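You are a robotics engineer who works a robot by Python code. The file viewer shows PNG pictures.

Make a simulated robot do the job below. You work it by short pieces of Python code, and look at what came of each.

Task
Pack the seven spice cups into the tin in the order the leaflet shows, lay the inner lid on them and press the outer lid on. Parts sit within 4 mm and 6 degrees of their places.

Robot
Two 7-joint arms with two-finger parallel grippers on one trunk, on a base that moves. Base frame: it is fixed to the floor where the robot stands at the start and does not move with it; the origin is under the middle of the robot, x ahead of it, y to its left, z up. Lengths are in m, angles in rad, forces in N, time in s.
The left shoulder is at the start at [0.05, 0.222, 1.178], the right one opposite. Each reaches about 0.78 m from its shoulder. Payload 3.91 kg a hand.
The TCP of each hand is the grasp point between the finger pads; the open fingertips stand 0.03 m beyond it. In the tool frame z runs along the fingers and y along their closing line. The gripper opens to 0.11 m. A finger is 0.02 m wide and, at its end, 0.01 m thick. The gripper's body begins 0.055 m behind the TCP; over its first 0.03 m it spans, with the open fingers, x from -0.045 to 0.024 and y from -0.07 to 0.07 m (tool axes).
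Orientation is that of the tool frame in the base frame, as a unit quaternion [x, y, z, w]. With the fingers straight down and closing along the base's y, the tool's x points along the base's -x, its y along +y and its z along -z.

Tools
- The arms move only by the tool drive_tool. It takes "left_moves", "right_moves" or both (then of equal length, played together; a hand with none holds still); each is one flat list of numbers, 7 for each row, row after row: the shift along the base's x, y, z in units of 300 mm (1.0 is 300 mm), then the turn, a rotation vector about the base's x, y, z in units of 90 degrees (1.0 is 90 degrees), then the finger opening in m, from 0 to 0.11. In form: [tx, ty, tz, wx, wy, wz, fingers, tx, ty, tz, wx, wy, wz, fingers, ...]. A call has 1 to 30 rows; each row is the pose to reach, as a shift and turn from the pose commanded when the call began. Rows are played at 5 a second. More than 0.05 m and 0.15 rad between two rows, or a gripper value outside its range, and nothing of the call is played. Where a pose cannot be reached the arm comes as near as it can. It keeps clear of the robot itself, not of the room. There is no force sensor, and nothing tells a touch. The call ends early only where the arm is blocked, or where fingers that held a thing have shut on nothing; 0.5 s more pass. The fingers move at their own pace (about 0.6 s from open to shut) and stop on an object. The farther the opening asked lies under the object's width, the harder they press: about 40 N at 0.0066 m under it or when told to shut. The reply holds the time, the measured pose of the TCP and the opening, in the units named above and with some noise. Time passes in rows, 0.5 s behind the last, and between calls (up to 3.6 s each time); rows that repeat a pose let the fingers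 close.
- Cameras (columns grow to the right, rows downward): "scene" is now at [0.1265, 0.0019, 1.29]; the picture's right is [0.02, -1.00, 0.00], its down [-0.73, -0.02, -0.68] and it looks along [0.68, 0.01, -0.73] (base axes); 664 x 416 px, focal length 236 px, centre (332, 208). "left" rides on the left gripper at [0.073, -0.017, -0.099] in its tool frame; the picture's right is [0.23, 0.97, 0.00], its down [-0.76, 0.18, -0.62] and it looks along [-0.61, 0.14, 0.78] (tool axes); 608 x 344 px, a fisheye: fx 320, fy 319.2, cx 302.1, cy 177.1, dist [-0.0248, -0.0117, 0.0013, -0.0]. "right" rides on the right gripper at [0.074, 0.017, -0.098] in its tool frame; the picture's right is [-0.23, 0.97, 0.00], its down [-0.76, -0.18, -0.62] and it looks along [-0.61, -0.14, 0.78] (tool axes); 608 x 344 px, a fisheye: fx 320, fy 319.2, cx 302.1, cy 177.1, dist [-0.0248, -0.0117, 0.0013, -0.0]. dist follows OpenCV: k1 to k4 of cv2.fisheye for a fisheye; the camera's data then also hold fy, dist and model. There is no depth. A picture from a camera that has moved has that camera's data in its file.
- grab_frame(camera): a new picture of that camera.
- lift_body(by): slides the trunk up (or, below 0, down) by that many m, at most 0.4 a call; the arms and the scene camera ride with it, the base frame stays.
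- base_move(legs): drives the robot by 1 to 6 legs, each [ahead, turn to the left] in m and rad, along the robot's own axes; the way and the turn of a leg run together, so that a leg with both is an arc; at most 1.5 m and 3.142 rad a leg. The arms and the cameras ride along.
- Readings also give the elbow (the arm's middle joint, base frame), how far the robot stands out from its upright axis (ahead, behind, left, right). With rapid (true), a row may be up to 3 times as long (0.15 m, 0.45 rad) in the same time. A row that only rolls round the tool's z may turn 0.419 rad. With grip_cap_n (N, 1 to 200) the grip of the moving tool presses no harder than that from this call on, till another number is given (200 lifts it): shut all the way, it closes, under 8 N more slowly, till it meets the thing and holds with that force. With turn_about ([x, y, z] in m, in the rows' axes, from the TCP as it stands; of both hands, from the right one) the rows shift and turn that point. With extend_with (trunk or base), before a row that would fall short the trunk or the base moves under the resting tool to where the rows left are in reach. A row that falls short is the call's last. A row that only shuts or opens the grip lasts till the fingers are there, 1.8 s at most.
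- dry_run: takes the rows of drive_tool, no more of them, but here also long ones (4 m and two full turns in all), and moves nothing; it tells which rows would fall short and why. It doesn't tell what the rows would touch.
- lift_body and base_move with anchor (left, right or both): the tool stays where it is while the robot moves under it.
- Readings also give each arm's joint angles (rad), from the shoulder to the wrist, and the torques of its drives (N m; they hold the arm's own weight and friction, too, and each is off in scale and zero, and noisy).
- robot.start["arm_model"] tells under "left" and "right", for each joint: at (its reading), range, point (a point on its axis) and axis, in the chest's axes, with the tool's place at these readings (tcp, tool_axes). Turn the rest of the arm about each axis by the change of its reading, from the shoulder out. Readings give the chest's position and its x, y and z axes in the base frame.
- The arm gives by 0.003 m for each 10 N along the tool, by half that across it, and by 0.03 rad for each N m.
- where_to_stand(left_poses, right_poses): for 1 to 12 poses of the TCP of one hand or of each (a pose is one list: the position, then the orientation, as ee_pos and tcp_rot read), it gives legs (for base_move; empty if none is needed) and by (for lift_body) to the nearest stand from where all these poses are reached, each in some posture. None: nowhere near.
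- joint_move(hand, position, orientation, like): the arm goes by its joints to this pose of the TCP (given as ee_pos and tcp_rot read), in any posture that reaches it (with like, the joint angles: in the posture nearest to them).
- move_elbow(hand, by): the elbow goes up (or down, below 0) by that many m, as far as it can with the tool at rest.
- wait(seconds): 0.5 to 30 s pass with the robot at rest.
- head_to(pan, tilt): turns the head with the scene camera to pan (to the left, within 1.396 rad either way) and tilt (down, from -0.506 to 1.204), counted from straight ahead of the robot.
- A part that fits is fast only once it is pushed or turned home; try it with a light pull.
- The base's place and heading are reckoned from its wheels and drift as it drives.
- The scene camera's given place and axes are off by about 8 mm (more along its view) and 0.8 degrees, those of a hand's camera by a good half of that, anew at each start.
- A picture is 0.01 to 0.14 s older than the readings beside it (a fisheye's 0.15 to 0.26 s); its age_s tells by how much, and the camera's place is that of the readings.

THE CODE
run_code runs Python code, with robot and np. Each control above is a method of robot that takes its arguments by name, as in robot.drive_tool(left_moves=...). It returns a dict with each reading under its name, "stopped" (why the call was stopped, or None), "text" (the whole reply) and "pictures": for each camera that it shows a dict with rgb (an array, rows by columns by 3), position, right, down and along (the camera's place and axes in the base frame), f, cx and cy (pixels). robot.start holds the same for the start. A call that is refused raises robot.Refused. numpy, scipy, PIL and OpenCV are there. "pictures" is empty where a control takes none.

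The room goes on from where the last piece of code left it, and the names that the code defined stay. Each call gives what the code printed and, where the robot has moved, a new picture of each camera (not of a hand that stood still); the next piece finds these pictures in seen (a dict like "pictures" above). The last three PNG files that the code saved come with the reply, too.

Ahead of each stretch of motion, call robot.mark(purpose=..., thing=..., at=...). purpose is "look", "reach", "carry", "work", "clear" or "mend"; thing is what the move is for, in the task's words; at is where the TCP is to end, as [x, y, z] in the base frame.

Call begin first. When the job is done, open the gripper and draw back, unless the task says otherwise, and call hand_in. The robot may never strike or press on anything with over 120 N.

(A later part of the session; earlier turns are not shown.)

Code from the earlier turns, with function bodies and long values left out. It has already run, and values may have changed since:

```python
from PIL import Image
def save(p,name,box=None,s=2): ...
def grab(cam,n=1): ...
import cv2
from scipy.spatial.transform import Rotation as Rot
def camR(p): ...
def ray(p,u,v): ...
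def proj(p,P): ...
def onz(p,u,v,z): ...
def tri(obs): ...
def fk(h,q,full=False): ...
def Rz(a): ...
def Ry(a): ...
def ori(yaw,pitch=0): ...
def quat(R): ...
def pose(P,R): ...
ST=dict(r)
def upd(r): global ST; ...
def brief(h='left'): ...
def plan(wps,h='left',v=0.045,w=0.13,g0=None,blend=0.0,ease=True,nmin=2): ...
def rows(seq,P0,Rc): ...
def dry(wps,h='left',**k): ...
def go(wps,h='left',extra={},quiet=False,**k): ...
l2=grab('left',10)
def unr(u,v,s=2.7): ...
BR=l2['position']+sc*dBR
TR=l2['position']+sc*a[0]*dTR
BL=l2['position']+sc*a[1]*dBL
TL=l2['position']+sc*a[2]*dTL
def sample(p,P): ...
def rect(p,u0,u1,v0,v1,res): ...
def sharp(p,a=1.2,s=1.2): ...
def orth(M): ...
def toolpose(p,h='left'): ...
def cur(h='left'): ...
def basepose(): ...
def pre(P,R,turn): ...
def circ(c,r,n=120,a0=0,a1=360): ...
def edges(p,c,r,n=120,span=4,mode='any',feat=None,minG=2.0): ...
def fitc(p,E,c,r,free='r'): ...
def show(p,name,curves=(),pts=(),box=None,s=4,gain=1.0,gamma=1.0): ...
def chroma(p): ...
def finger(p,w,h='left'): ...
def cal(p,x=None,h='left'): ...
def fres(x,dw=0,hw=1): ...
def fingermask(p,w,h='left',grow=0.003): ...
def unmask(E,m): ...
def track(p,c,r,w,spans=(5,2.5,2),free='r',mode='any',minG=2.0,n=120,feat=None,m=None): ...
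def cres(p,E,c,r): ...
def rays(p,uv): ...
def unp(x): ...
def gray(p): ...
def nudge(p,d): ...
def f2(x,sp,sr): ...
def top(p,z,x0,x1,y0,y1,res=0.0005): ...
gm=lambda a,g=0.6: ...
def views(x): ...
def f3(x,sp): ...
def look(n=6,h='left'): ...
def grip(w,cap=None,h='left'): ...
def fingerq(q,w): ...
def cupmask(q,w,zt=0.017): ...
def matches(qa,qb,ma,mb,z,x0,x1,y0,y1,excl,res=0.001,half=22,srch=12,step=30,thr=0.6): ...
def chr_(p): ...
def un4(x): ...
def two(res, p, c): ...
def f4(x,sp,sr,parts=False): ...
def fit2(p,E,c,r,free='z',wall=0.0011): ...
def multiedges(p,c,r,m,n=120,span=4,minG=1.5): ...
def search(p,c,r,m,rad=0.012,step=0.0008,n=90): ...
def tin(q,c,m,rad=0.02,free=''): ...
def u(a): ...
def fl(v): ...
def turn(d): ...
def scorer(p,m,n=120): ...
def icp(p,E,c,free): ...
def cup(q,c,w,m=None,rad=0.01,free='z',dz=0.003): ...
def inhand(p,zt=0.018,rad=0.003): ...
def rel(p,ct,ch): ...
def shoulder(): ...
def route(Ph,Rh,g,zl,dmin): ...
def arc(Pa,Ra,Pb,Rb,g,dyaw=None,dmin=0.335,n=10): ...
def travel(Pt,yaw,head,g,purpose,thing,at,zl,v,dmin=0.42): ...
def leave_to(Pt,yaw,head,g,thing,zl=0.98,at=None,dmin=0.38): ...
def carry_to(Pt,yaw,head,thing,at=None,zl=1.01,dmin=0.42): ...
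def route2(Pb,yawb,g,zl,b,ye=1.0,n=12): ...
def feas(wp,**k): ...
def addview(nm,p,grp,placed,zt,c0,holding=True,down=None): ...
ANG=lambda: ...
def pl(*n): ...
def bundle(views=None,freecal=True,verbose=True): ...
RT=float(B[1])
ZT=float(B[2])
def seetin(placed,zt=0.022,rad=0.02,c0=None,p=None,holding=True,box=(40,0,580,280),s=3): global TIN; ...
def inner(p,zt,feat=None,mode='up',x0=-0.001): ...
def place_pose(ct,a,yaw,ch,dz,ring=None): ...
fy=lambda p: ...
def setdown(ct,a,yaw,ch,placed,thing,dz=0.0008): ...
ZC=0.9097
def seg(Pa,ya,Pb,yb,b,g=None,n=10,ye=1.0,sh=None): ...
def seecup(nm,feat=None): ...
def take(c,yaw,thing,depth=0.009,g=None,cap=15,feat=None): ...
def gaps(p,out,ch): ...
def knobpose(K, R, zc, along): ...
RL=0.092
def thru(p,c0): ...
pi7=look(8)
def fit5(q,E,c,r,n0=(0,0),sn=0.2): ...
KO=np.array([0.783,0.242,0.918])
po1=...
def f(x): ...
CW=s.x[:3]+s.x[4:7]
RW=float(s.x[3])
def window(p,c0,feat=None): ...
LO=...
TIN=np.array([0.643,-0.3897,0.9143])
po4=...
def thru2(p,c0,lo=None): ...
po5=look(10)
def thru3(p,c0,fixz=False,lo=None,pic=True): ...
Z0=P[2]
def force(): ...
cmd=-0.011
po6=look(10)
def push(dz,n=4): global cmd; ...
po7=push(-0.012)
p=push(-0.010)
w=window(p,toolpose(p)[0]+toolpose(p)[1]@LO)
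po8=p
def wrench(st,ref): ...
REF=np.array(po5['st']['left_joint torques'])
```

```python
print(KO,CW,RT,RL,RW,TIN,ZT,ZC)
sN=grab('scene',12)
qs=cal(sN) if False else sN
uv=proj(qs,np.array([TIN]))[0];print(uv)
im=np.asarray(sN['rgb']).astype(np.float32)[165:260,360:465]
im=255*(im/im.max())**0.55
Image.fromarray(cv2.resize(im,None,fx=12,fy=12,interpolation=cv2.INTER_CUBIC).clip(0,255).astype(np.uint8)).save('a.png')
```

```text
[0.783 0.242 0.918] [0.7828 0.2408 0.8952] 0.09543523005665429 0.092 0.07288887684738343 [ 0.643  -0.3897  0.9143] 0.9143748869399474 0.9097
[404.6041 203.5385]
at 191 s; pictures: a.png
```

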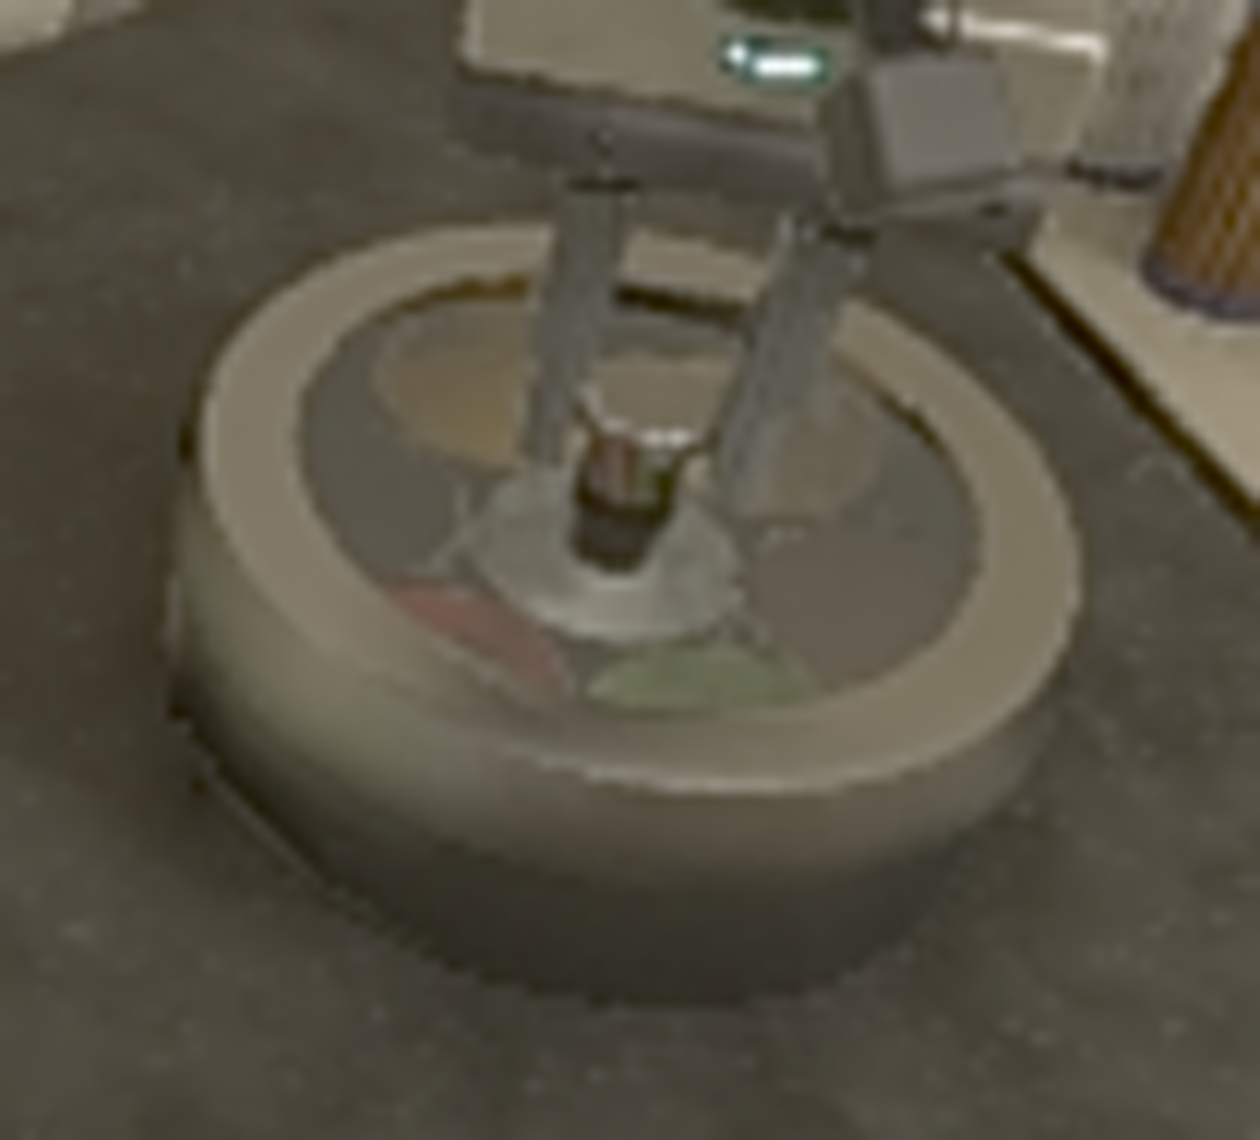

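```python
def push3(dv,n=4):
    global cmd
    dv=np.array(dv,float);rows_=[]
    for s_ in np.linspace(0,1,n+1)[1:]: rows_+=[*map(float,dv*s_/0.3),0,0,0,0.0]
    r=upd(robot.drive_tool(left_moves=rows_));cmd+=dv[2]
    if r['stopped']: print(r['text'])
    p=look(8);brief();wrench(p['st'],REF);print('moved %.1f'%((toolpose(p)[0][2]-Z0)*1e3),'cmd %.1f'%(cmd*1e3));return p
po9=push3([-0.0005,0.0015,-0.011]); c,d=thru3(po9,TIN)
w=window(po9,toolpose(po9)[0]+toolpose(po9)[1]@LO);P_,R_=cal(po9)['tool'];print('in hand',R_.T@(w[0]-P_),LO)
```

```text
t 192.9 stop None left [ 0.6413 -0.3878  0.9633] ypr [-34.09  -0.74  -0.03] w 0.0285 q [1.178, 0.449, -0.974, 0.845, 1.028, -1.621, 0.757] tau [-0.03, -1.49, -2.03, -2.11, 0.35, 1.38, -0.11] elb [0.5671, -0.1108, 1.1413] base [0.1228, -0.0013, -1.072] chest [0.1176, 0.0028, 1.2386]
F3 [  0.6  -8.  -35.7] res [ 0.3  -0.17 -0.66 -0.24 -0.03 -0.09 -0.12] F6 [  2.8 -12.  -35.9] [ 1.04  0.17 -0.18] fk [ 0.642  -0.389   0.9626] lever z [ 0.542  0.021  0.191  0.149 -0.001  0.001  0.   ]
moved -19.4 cmd -44.0
tin [ 0.6433 -0.3896  0.9142] lid-tin [-0.001   0.      0.0144] [('brown', 58, 0.33), ('red', 53, 0.55), ('black', 40, 0.31), ('green', 55, 0.43), ('knob', 15, 0.35)]
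in hand [-0.0003 -0.0007  0.0268] [-0.0014 -0.0009  0.0347]
at 193 s; pictures: scene, left, a.png
```

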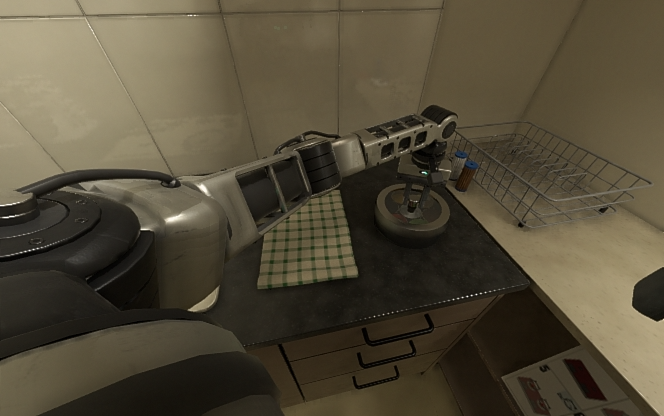

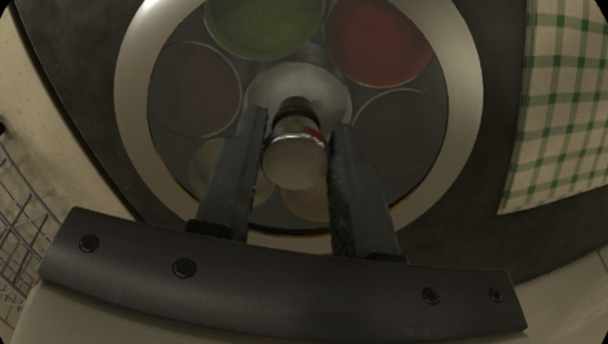

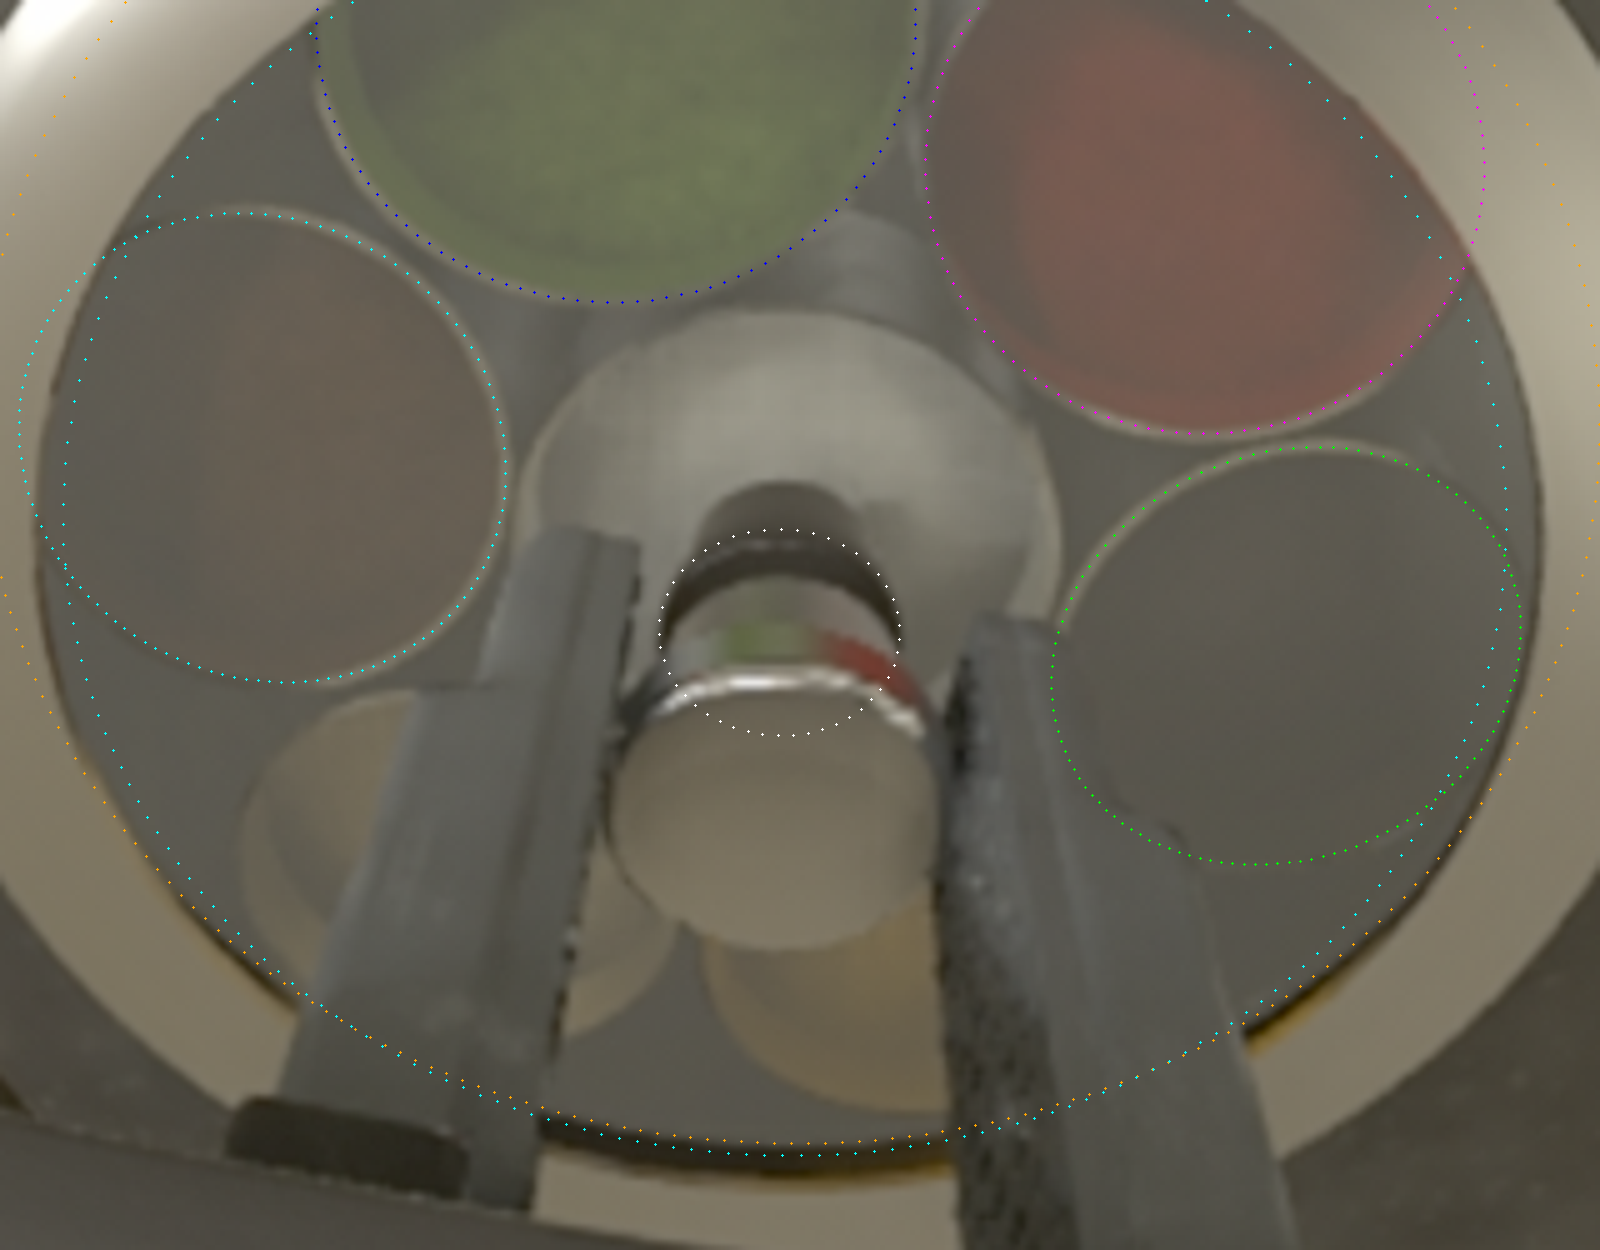

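```python
def lidtin(pp,guess=0.031,pic=False):
    P_,R_=cal(pp)['tool'];c_=P_+R_@np.array([-0.001,-0.0008,guess])
    for _ in range(3): w=window(pp,c_);c_=w[0]
    lo_=R_.T@(c_-P_);print('in hand',np.round(lo_,4),'err',w[2],end=' ')
    c,d=thru3(pp,c_-[0,0,0.022] if pp is not po5 else TIN,lo=lo_,pic=False)
    c,d=thru3(pp,c,lo=lo_,pic=pic)
    return c,d,w
for pp in (po5,po6,po7,po8,po9): c,d,w=lidtin(pp,pic=pp is po9)
print(fit5(cal(po9),w[1],w[0],RW))
```

```text
in hand [-0.0012 -0.0008  0.0331] err 0.34 tin [ 0.6439 -0.3899  0.9129] lid-tin [-0.0008  0.0001  0.0368] [('brown', 72, 0.47), ('red', 56, 0.31), ('black', 58, 0.64), ('green', 56, 0.31), ('ilid', 55, 0.42), ('knob', 26, 0.51)]
tin [ 0.6439 -0.3899  0.9129] lid-tin [-0.0008  0.0001  0.0368] [('brown', 72, 0.46), ('red', 56, 0.32), ('black', 58, 0.63), ('green', 56, 0.31), ('ilid', 55, 0.42), ('knob', 26, 0.5)]
in hand [-0.0012 -0.0009  0.0327] err 0.33 tin [ 0.6435 -0.3903  0.9134] lid-tin [-0.0008  0.0003  0.027 ] [('brown', 70, 0.33), ('red', 58, 0.35), ('black', 54, 0.53), ('green', 49, 0.32), ('ilid', 29, 0.54), ('knob', 20, 0.83)]
tin [ 0.6435 -0.3903  0.9133] lid-tin [-0.0008  0.0003  0.027 ] [('brown', 71, 0.31), ('red', 58, 0.34), ('black', 55, 0.52), ('green', 49, 0.31), ('ilid', 29, 0.47), ('knob', 20, 0.84)]
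in hand [-0.0014 -0.0009  0.0327] err 0.25 tin [ 0.6437 -0.3905  0.9129] lid-tin [-0.0014  0.0004  0.0232] [('brown', 63, 0.37), ('red', 58, 0.48), ('black', 54, 0.55), ('green', 55, 0.49), ('ilid', 20, 0.42), ('knob', 20, 0.65)]
tin [ 0.6437 -0.3905  0.9129] lid-tin [-0.0014  0.0004  0.0232] [('brown', 63, 0.36), ('red', 58, 0.47), ('black', 54, 0.54), ('green', 55, 0.46), ('ilid', 20, 0.44), ('knob', 20, 0.65)]
in hand [-0.0014 -0.0008  0.0327] err 0.24 tin [ 0.6447 -0.3912  0.9151] lid-tin [-0.0018  0.0009  0.0221] [('brown', 63, 0.36), ('red', 55, 0.43), ('black', 49, 0.56), ('green', 51, 0.37), ('ilid', 20, 0.4), ('knob', 18, 1.02)]
tin [ 0.6447 -0.3911  0.9151] lid-tin [-0.0018  0.0009  0.0221] [('brown', 63, 0.37), ('red', 55, 0.4), ('black', 50, 0.54), ('green', 51, 0.35), ('ilid', 20, 0.43), ('knob', 18, 1.06)]
in hand [-0.0003 -0.0007  0.0268] err 0.29 tin [ 0.6432 -0.3896  0.9146] lid-tin [-0.0018  0.0008  0.022 ] [('brown', 66, 0.45), ('red', 55, 0.54), ('black', 51, 0.59), ('green', 56, 0.33), ('ilid', 20, 0.54), ('knob', 21, 0.28)]
tin [ 0.6432 -0.3896  0.9145] lid-tin [-0.0018  0.0009  0.022 ] [('brown', 66, 0.46), ('red', 55, 0.57), ('black', 51, 0.64), ('green', 56, 0.34), ('ilid', 20, 0.6), ('knob', 21, 0.29)]
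(array([ 0.6416, -0.3887,  0.9367,  0.0083,  0.0004]), np.float64(0.20994166919852844))
at 193 s; pictures: a.png
```

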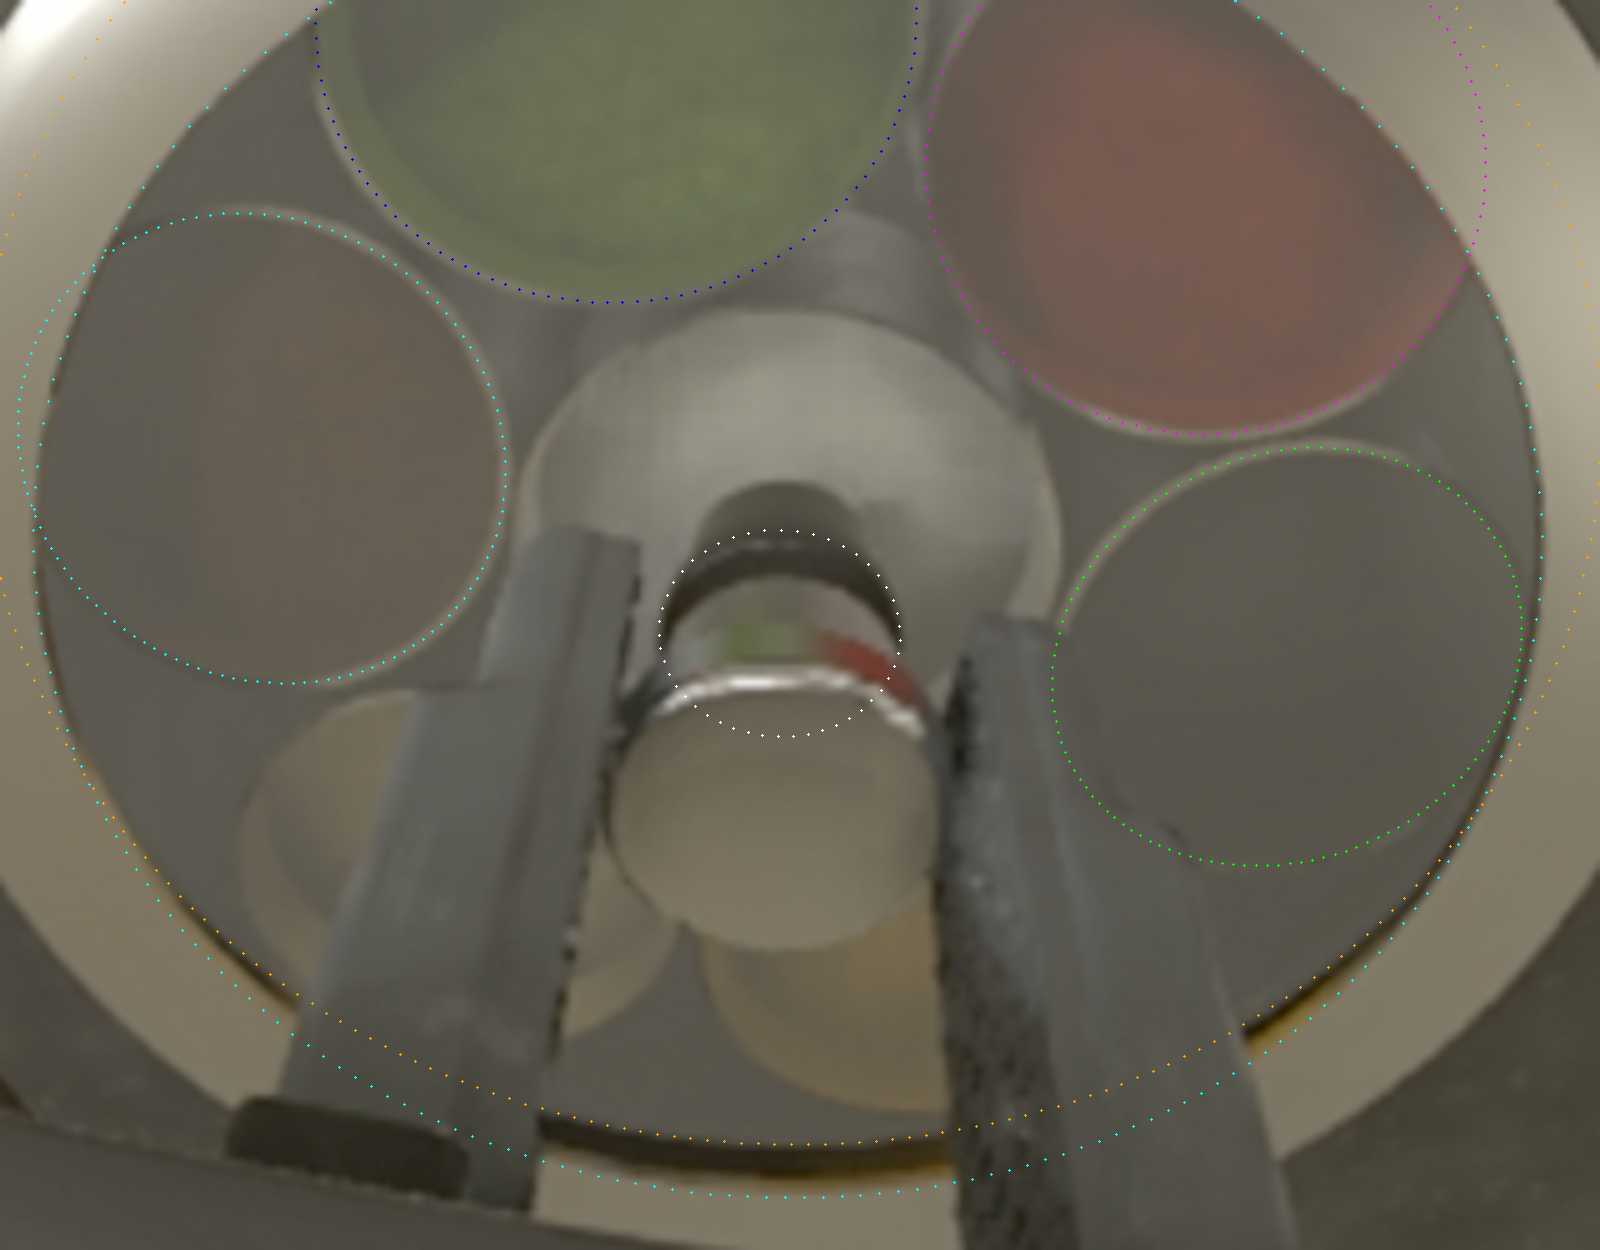

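```python
robot.mark(purpose="work",thing="outer lid",at=[0.642,-0.3888,0.965])
po10=push3([0.0005,-0.0015,0.027],n=6)
c,d,w=lidtin(po10,guess=0.027,pic=True);print(fit5(cal(po10),w[1],w[0],RW))
```

```text
t 195.1 stop None left [ 0.6422 -0.3879  0.9679] ypr [-34.25   0.26   0.42] w 0.0285 q [1.19, 0.449, -0.969, 0.85, 1.031, -1.653, 0.757] tau [16.91, 1.24, 4.45, 2.69, 0.13, 0.07, 0.0] elb [0.5633, -0.1148, 1.1427] base [0.1228, -0.0014, -1.072] chest [0.1203, 0.0014, 1.2372]
F3 [-0.9 -0.3 -0.1] res [-0.01  0.03 -0.11  0.18 -0.15  0.   -0.01] F6 [-1.8  1.1  0. ] [-0.24 -0.32 -0.01] fk [ 0.6424 -0.388   0.9664] lever z [ 0.54   0.02   0.19   0.148 -0.    -0.002 -0.   ]
moved -14.8 cmd -17.0
in hand [-0.0006 -0.0006  0.0268] err 0.22 tin [ 0.6434 -0.3892  0.9135] lid-tin [-0.001   0.0007  0.0276] [('brown', 60, 0.48), ('red', 55, 0.52), ('black', 60, 0.4), ('green', 50, 0.31), ('ilid', 33, 0.78), ('knob', 20, 0.58)]
tin [ 0.6435 -0.3893  0.9134] lid-tin [-0.0011  0.0008  0.0278] [('brown', 65, 0.53), ('red', 58, 0.5), ('black', 66, 0.44), ('green', 52, 0.34), ('ilid', 33, 0.93), ('knob', 21, 0.64)]
(array([ 0.6424, -0.3886,  0.9412,  0.0023, -0.0019]), np.float64(0.20542742350770932))
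at 195 s; pictures: scene, right, left, a.png
```

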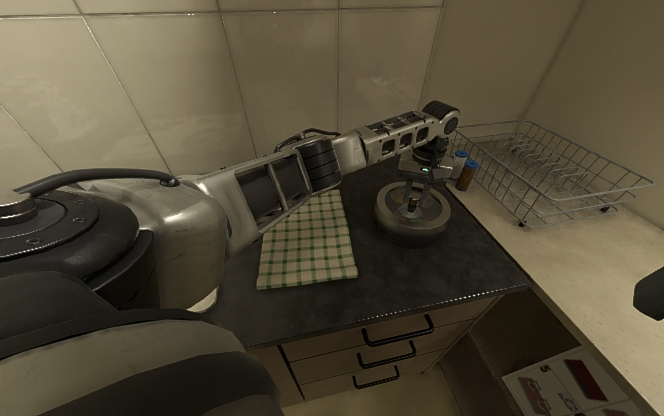

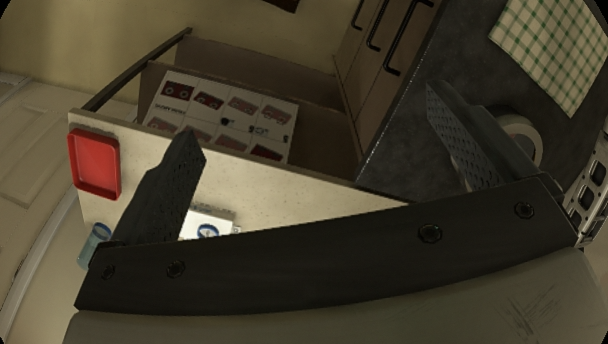

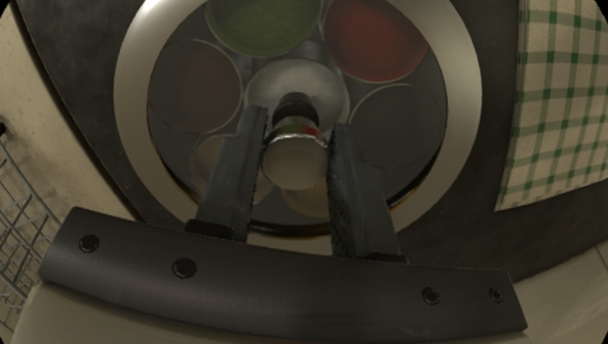

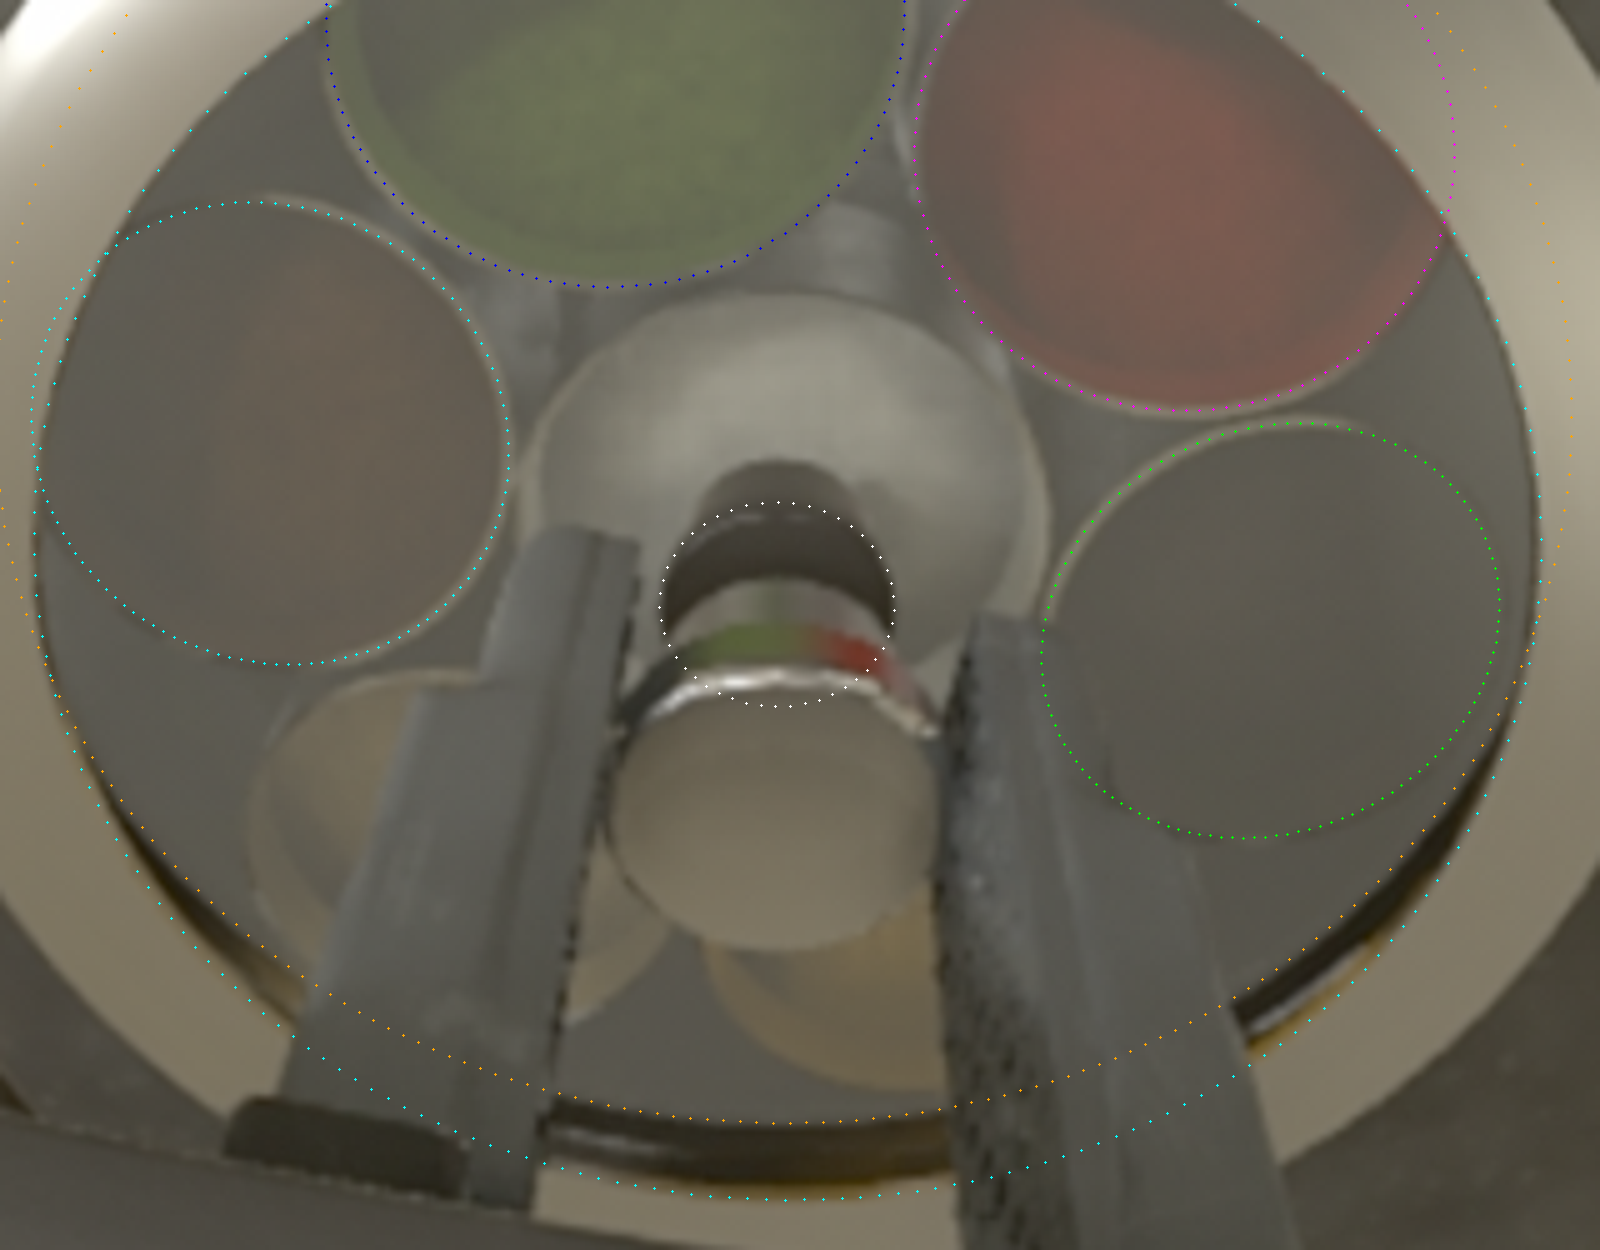

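```python
def big(pp,name,box=None,s=3,gamma=0.6):
    im=np.asarray(pp['rgb']).astype(np.float32)
    if box: im=im[box[1]:box[3],box[0]:box[2]]
    im=255*(im/max(np.percentile(im,99.8),1)).clip(0,1)**gamma
    Image.fromarray(cv2.resize(im,None,fx=s,fy=s,interpolation=cv2.INTER_CUBIC).clip(0,255).astype(np.uint8)).save(name)
big(po1,'a.png');big(po4,'b.png');big(pi7,'c.png')
for nm_ in ('pi5','pi6','pi7','po1','po2','po3','po4','po5','po6','po10'):
    st=globals()[nm_].get('st')
    if st: print(nm_,st['time'],st['left_ee_pos'],st['left_joint angles'],st['left_joint torques'])
```

```text
pi5 169.3 [0.6365, -0.3853, 0.9562] [1.056, 0.606, -1.047, 1.3, 0.801, -1.497, 1.119] [15.49, 1.58, 5.79, 2.02, -0.25, 0.2, -0.02]
pi6 170.9 [0.6355, -0.3857, 0.9456] [1.04, 0.597, -1.051, 1.283, 0.789, -1.473, 1.119] [15.04, 2.55, 5.69, 1.8, -0.24, 0.15, -0.03]
pi7 172.0 [0.6356, -0.3856, 0.9456] [1.04, 0.597, -1.051, 1.283, 0.789, -1.473, 1.119] [14.89, 1.42, 5.59, 1.77, -0.2, 0.23, -0.03]
po1 176.4 [0.7599, 0.2437, 0.9955] [0.827, 2.154, -1.614, 1.471, 2.119, -0.979, 0.211] [-0.37, 9.91, 4.63, -3.34, 0.05, 0.09, 0.0]
po2 178.4 [0.7822, 0.2401, 0.9281] [0.873, 1.957, -1.768, 1.299, 2.161, -0.873, 0.178] [0.63, 10.23, 4.1, -3.24, 0.06, 0.06, 0.0]
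po3 179.9 [0.7821, 0.2404, 0.928] [0.871, 1.957, -1.766, 1.299, 2.159, -0.873, 0.182] [0.61, 10.03, 4.14, -3.41, -0.04, 0.15, 0.03]
po4 184.9 [0.6449, -0.3886, 0.9993] [1.239, 0.476, -0.97, 0.897, 1.065, -1.707, 0.782] [16.94, 1.67, 4.89, 2.34, 0.12, 0.04, -0.02]
po5 186.6 [0.6418, -0.3894, 0.9832] [1.216, 0.461, -0.977, 0.873, 1.051, -1.682, 0.77] [17.03, 1.78, 4.55, 2.29, 0.1, 0.04, 0.01]
po6 188.2 [0.6425, -0.3878, 0.9731] [1.201, 0.456, -0.979, 0.86, 1.045, -1.66, 0.764] [16.77, 0.98, 4.61, 2.0, 0.05, 0.12, -0.06]
po10 195.1 [0.6425, -0.3894, 0.9674] [1.19, 0.449, -0.969, 0.85, 1.031, -1.653, 0.757] [16.91, 1.24, 4.45, 2.69, 0.13, 0.07, 0.0]
at 195 s; pictures: a.png, b.png, c.png
```

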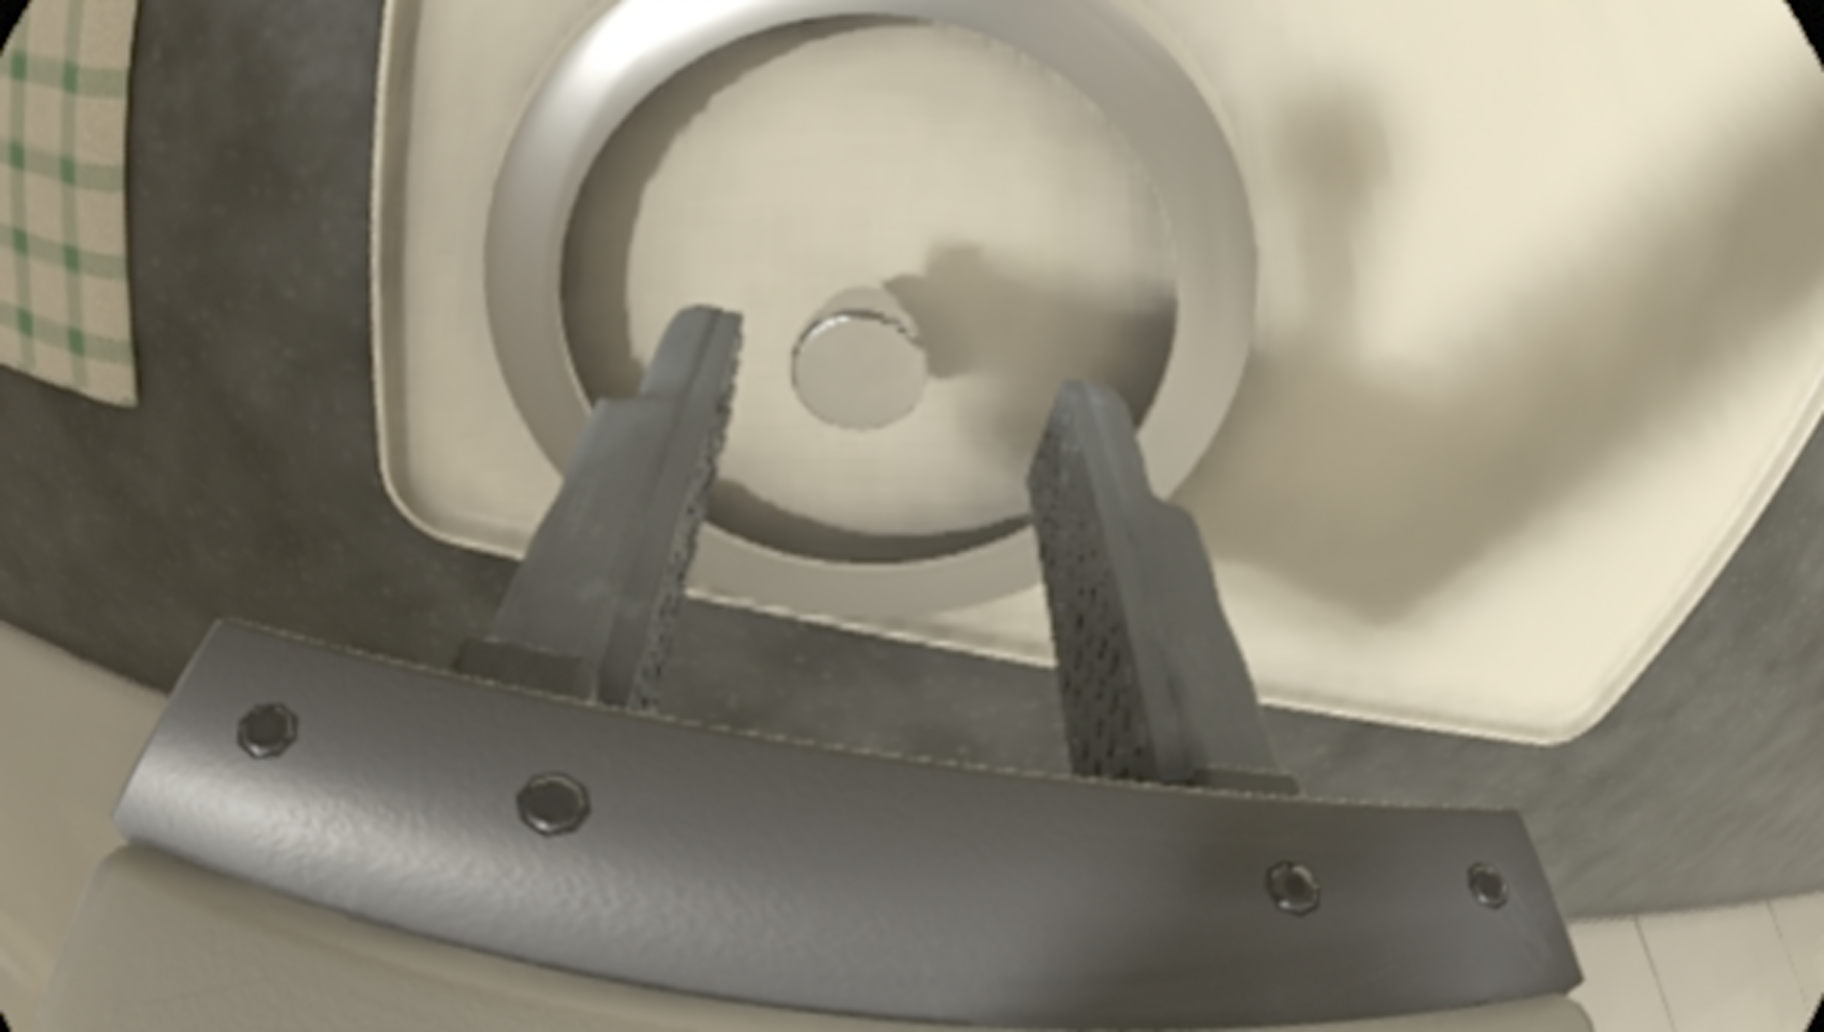

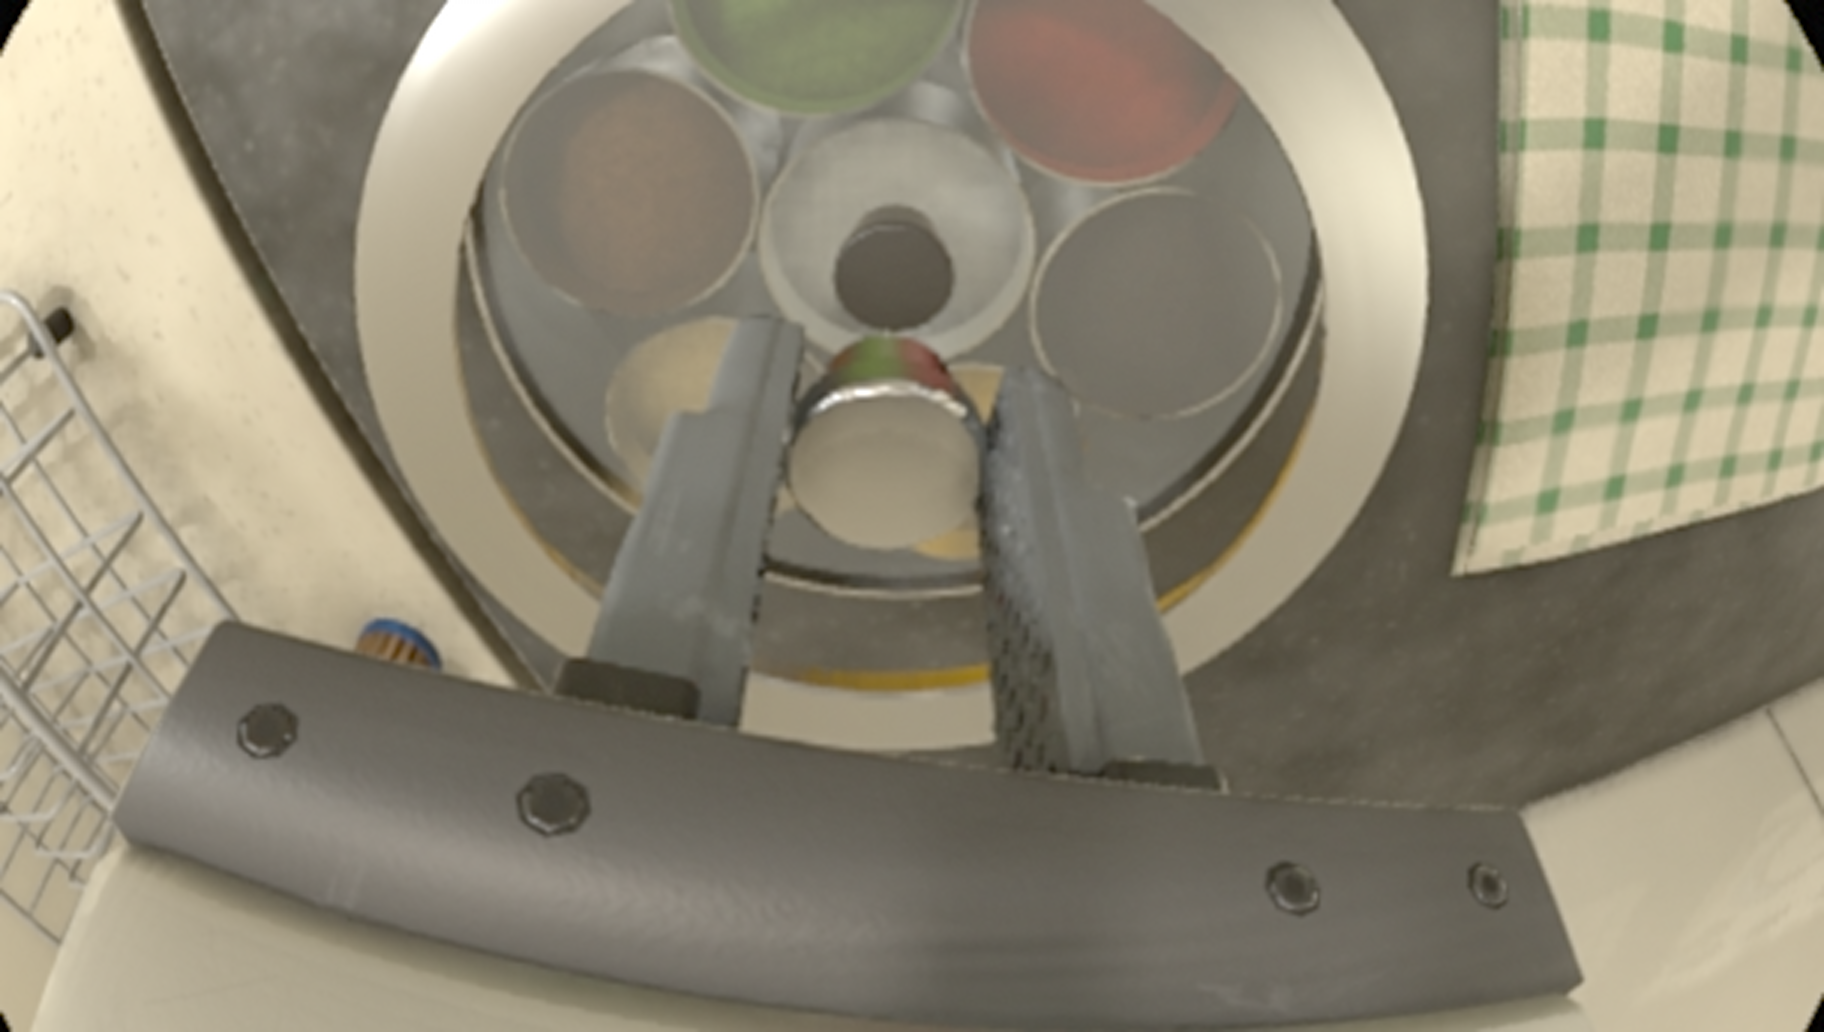

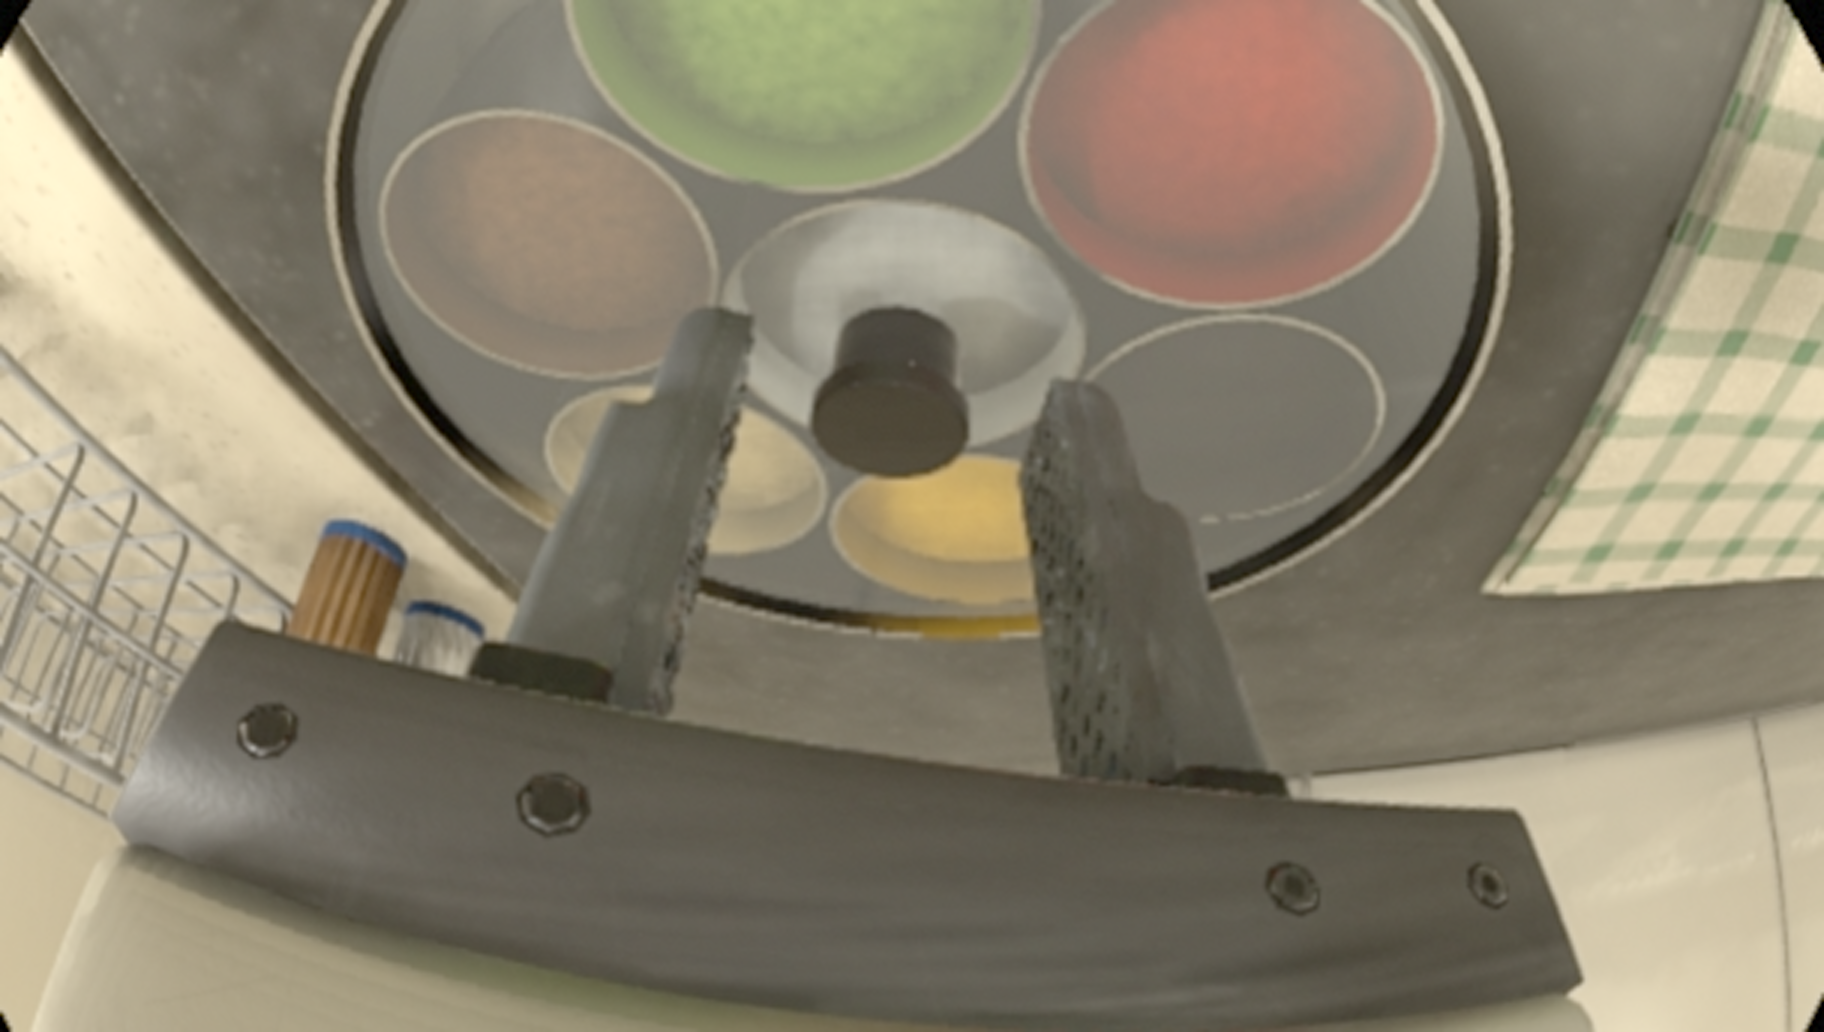

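```python
for n_ in ('leaf0','leaf1','sharp','rect','orth','sk','sy','KI','LI','Ro','Ri','RI','ZI','zf','WALL'):
    v_=globals()[n_];print(n_,type(v_),getattr(v_,'shape',None), v_ if not isinstance(v_,dict) and np.size(v_)<12 else '')
import os;print(os.getcwd(),os.listdir('.'))
```

```text
leaf0 <class 'dict'> None 
leaf1 <class 'dict'> None 
sharp <class 'function'> None <function sharp at 0x7f1e5ff3e020>
rect <class 'function'> None <function rect at 0x7f1e5ff3df80>
orth <class 'function'> None <function orth at 0x7f1e5ff3e160>
sk <class 'numpy.ndarray'> (5, 2) [[498.     195.    ]
 [500.8333 188.6667]
 [506.6667 185.    ]
 [512.5    184.1667]
 [515.8333 186.6667]]
sy <class 'numpy.ndarray'> (5, 2) [[ 25.     144.1667]
 [ 28.3333 143.    ]
 [ 33.3333 146.6667]
 [ 37.     152.5   ]
 [ 37.5    157.5   ]]
KI <class 'numpy.ndarray'> (3,) [0.7938 0.4797 0.8857]
LI <class 'numpy.ndarray'> (3,) [ 0.0049 -0.0004  0.0358]
Ro <class 'numpy.ndarray'> (3, 3) [[-1.  0.  0.]
 [ 0.  1.  0.]
 [ 0.  0. -1.]]
Ri <class 'numpy.ndarray'> (3, 3) [[-0.6983 -0.6691  0.2542]
 [-0.6288  0.7431  0.2289]
 [-0.342   0.     -0.9397]]
RI <class 'float'> None 0.0943
ZI <class 'float'> None 0.9083
zf <class 'numpy.float64'> () 0.8655999999999983
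WALL <class 'float'> None 0.0014
/workdir/runs/start0 ['now.json', '.link', '.new', 'a.png', '.mark', 'c.png', '.shown', 'printed.txt', 'pics', 'b.png']
at 195 s; pictures: none, as the robot has not moved
```

```python
print(TL,TR,BL,BR)
big(l2,'a.png',s=3,gamma=0.7)
big(po4,'b.png',box=(110,70,490,270),s=5,gamma=0.55)
big(po5,'c.png',box=(110,70,490,270),s=5,gamma=0.55)
```

```text
[0.7075 1.2693 1.1244] [0.6865 0.8324 1.1236] [0.5488 1.2768 0.8528] [0.5278 0.84   0.852 ]
at 195 s; pictures: a.png, b.png, c.png
```

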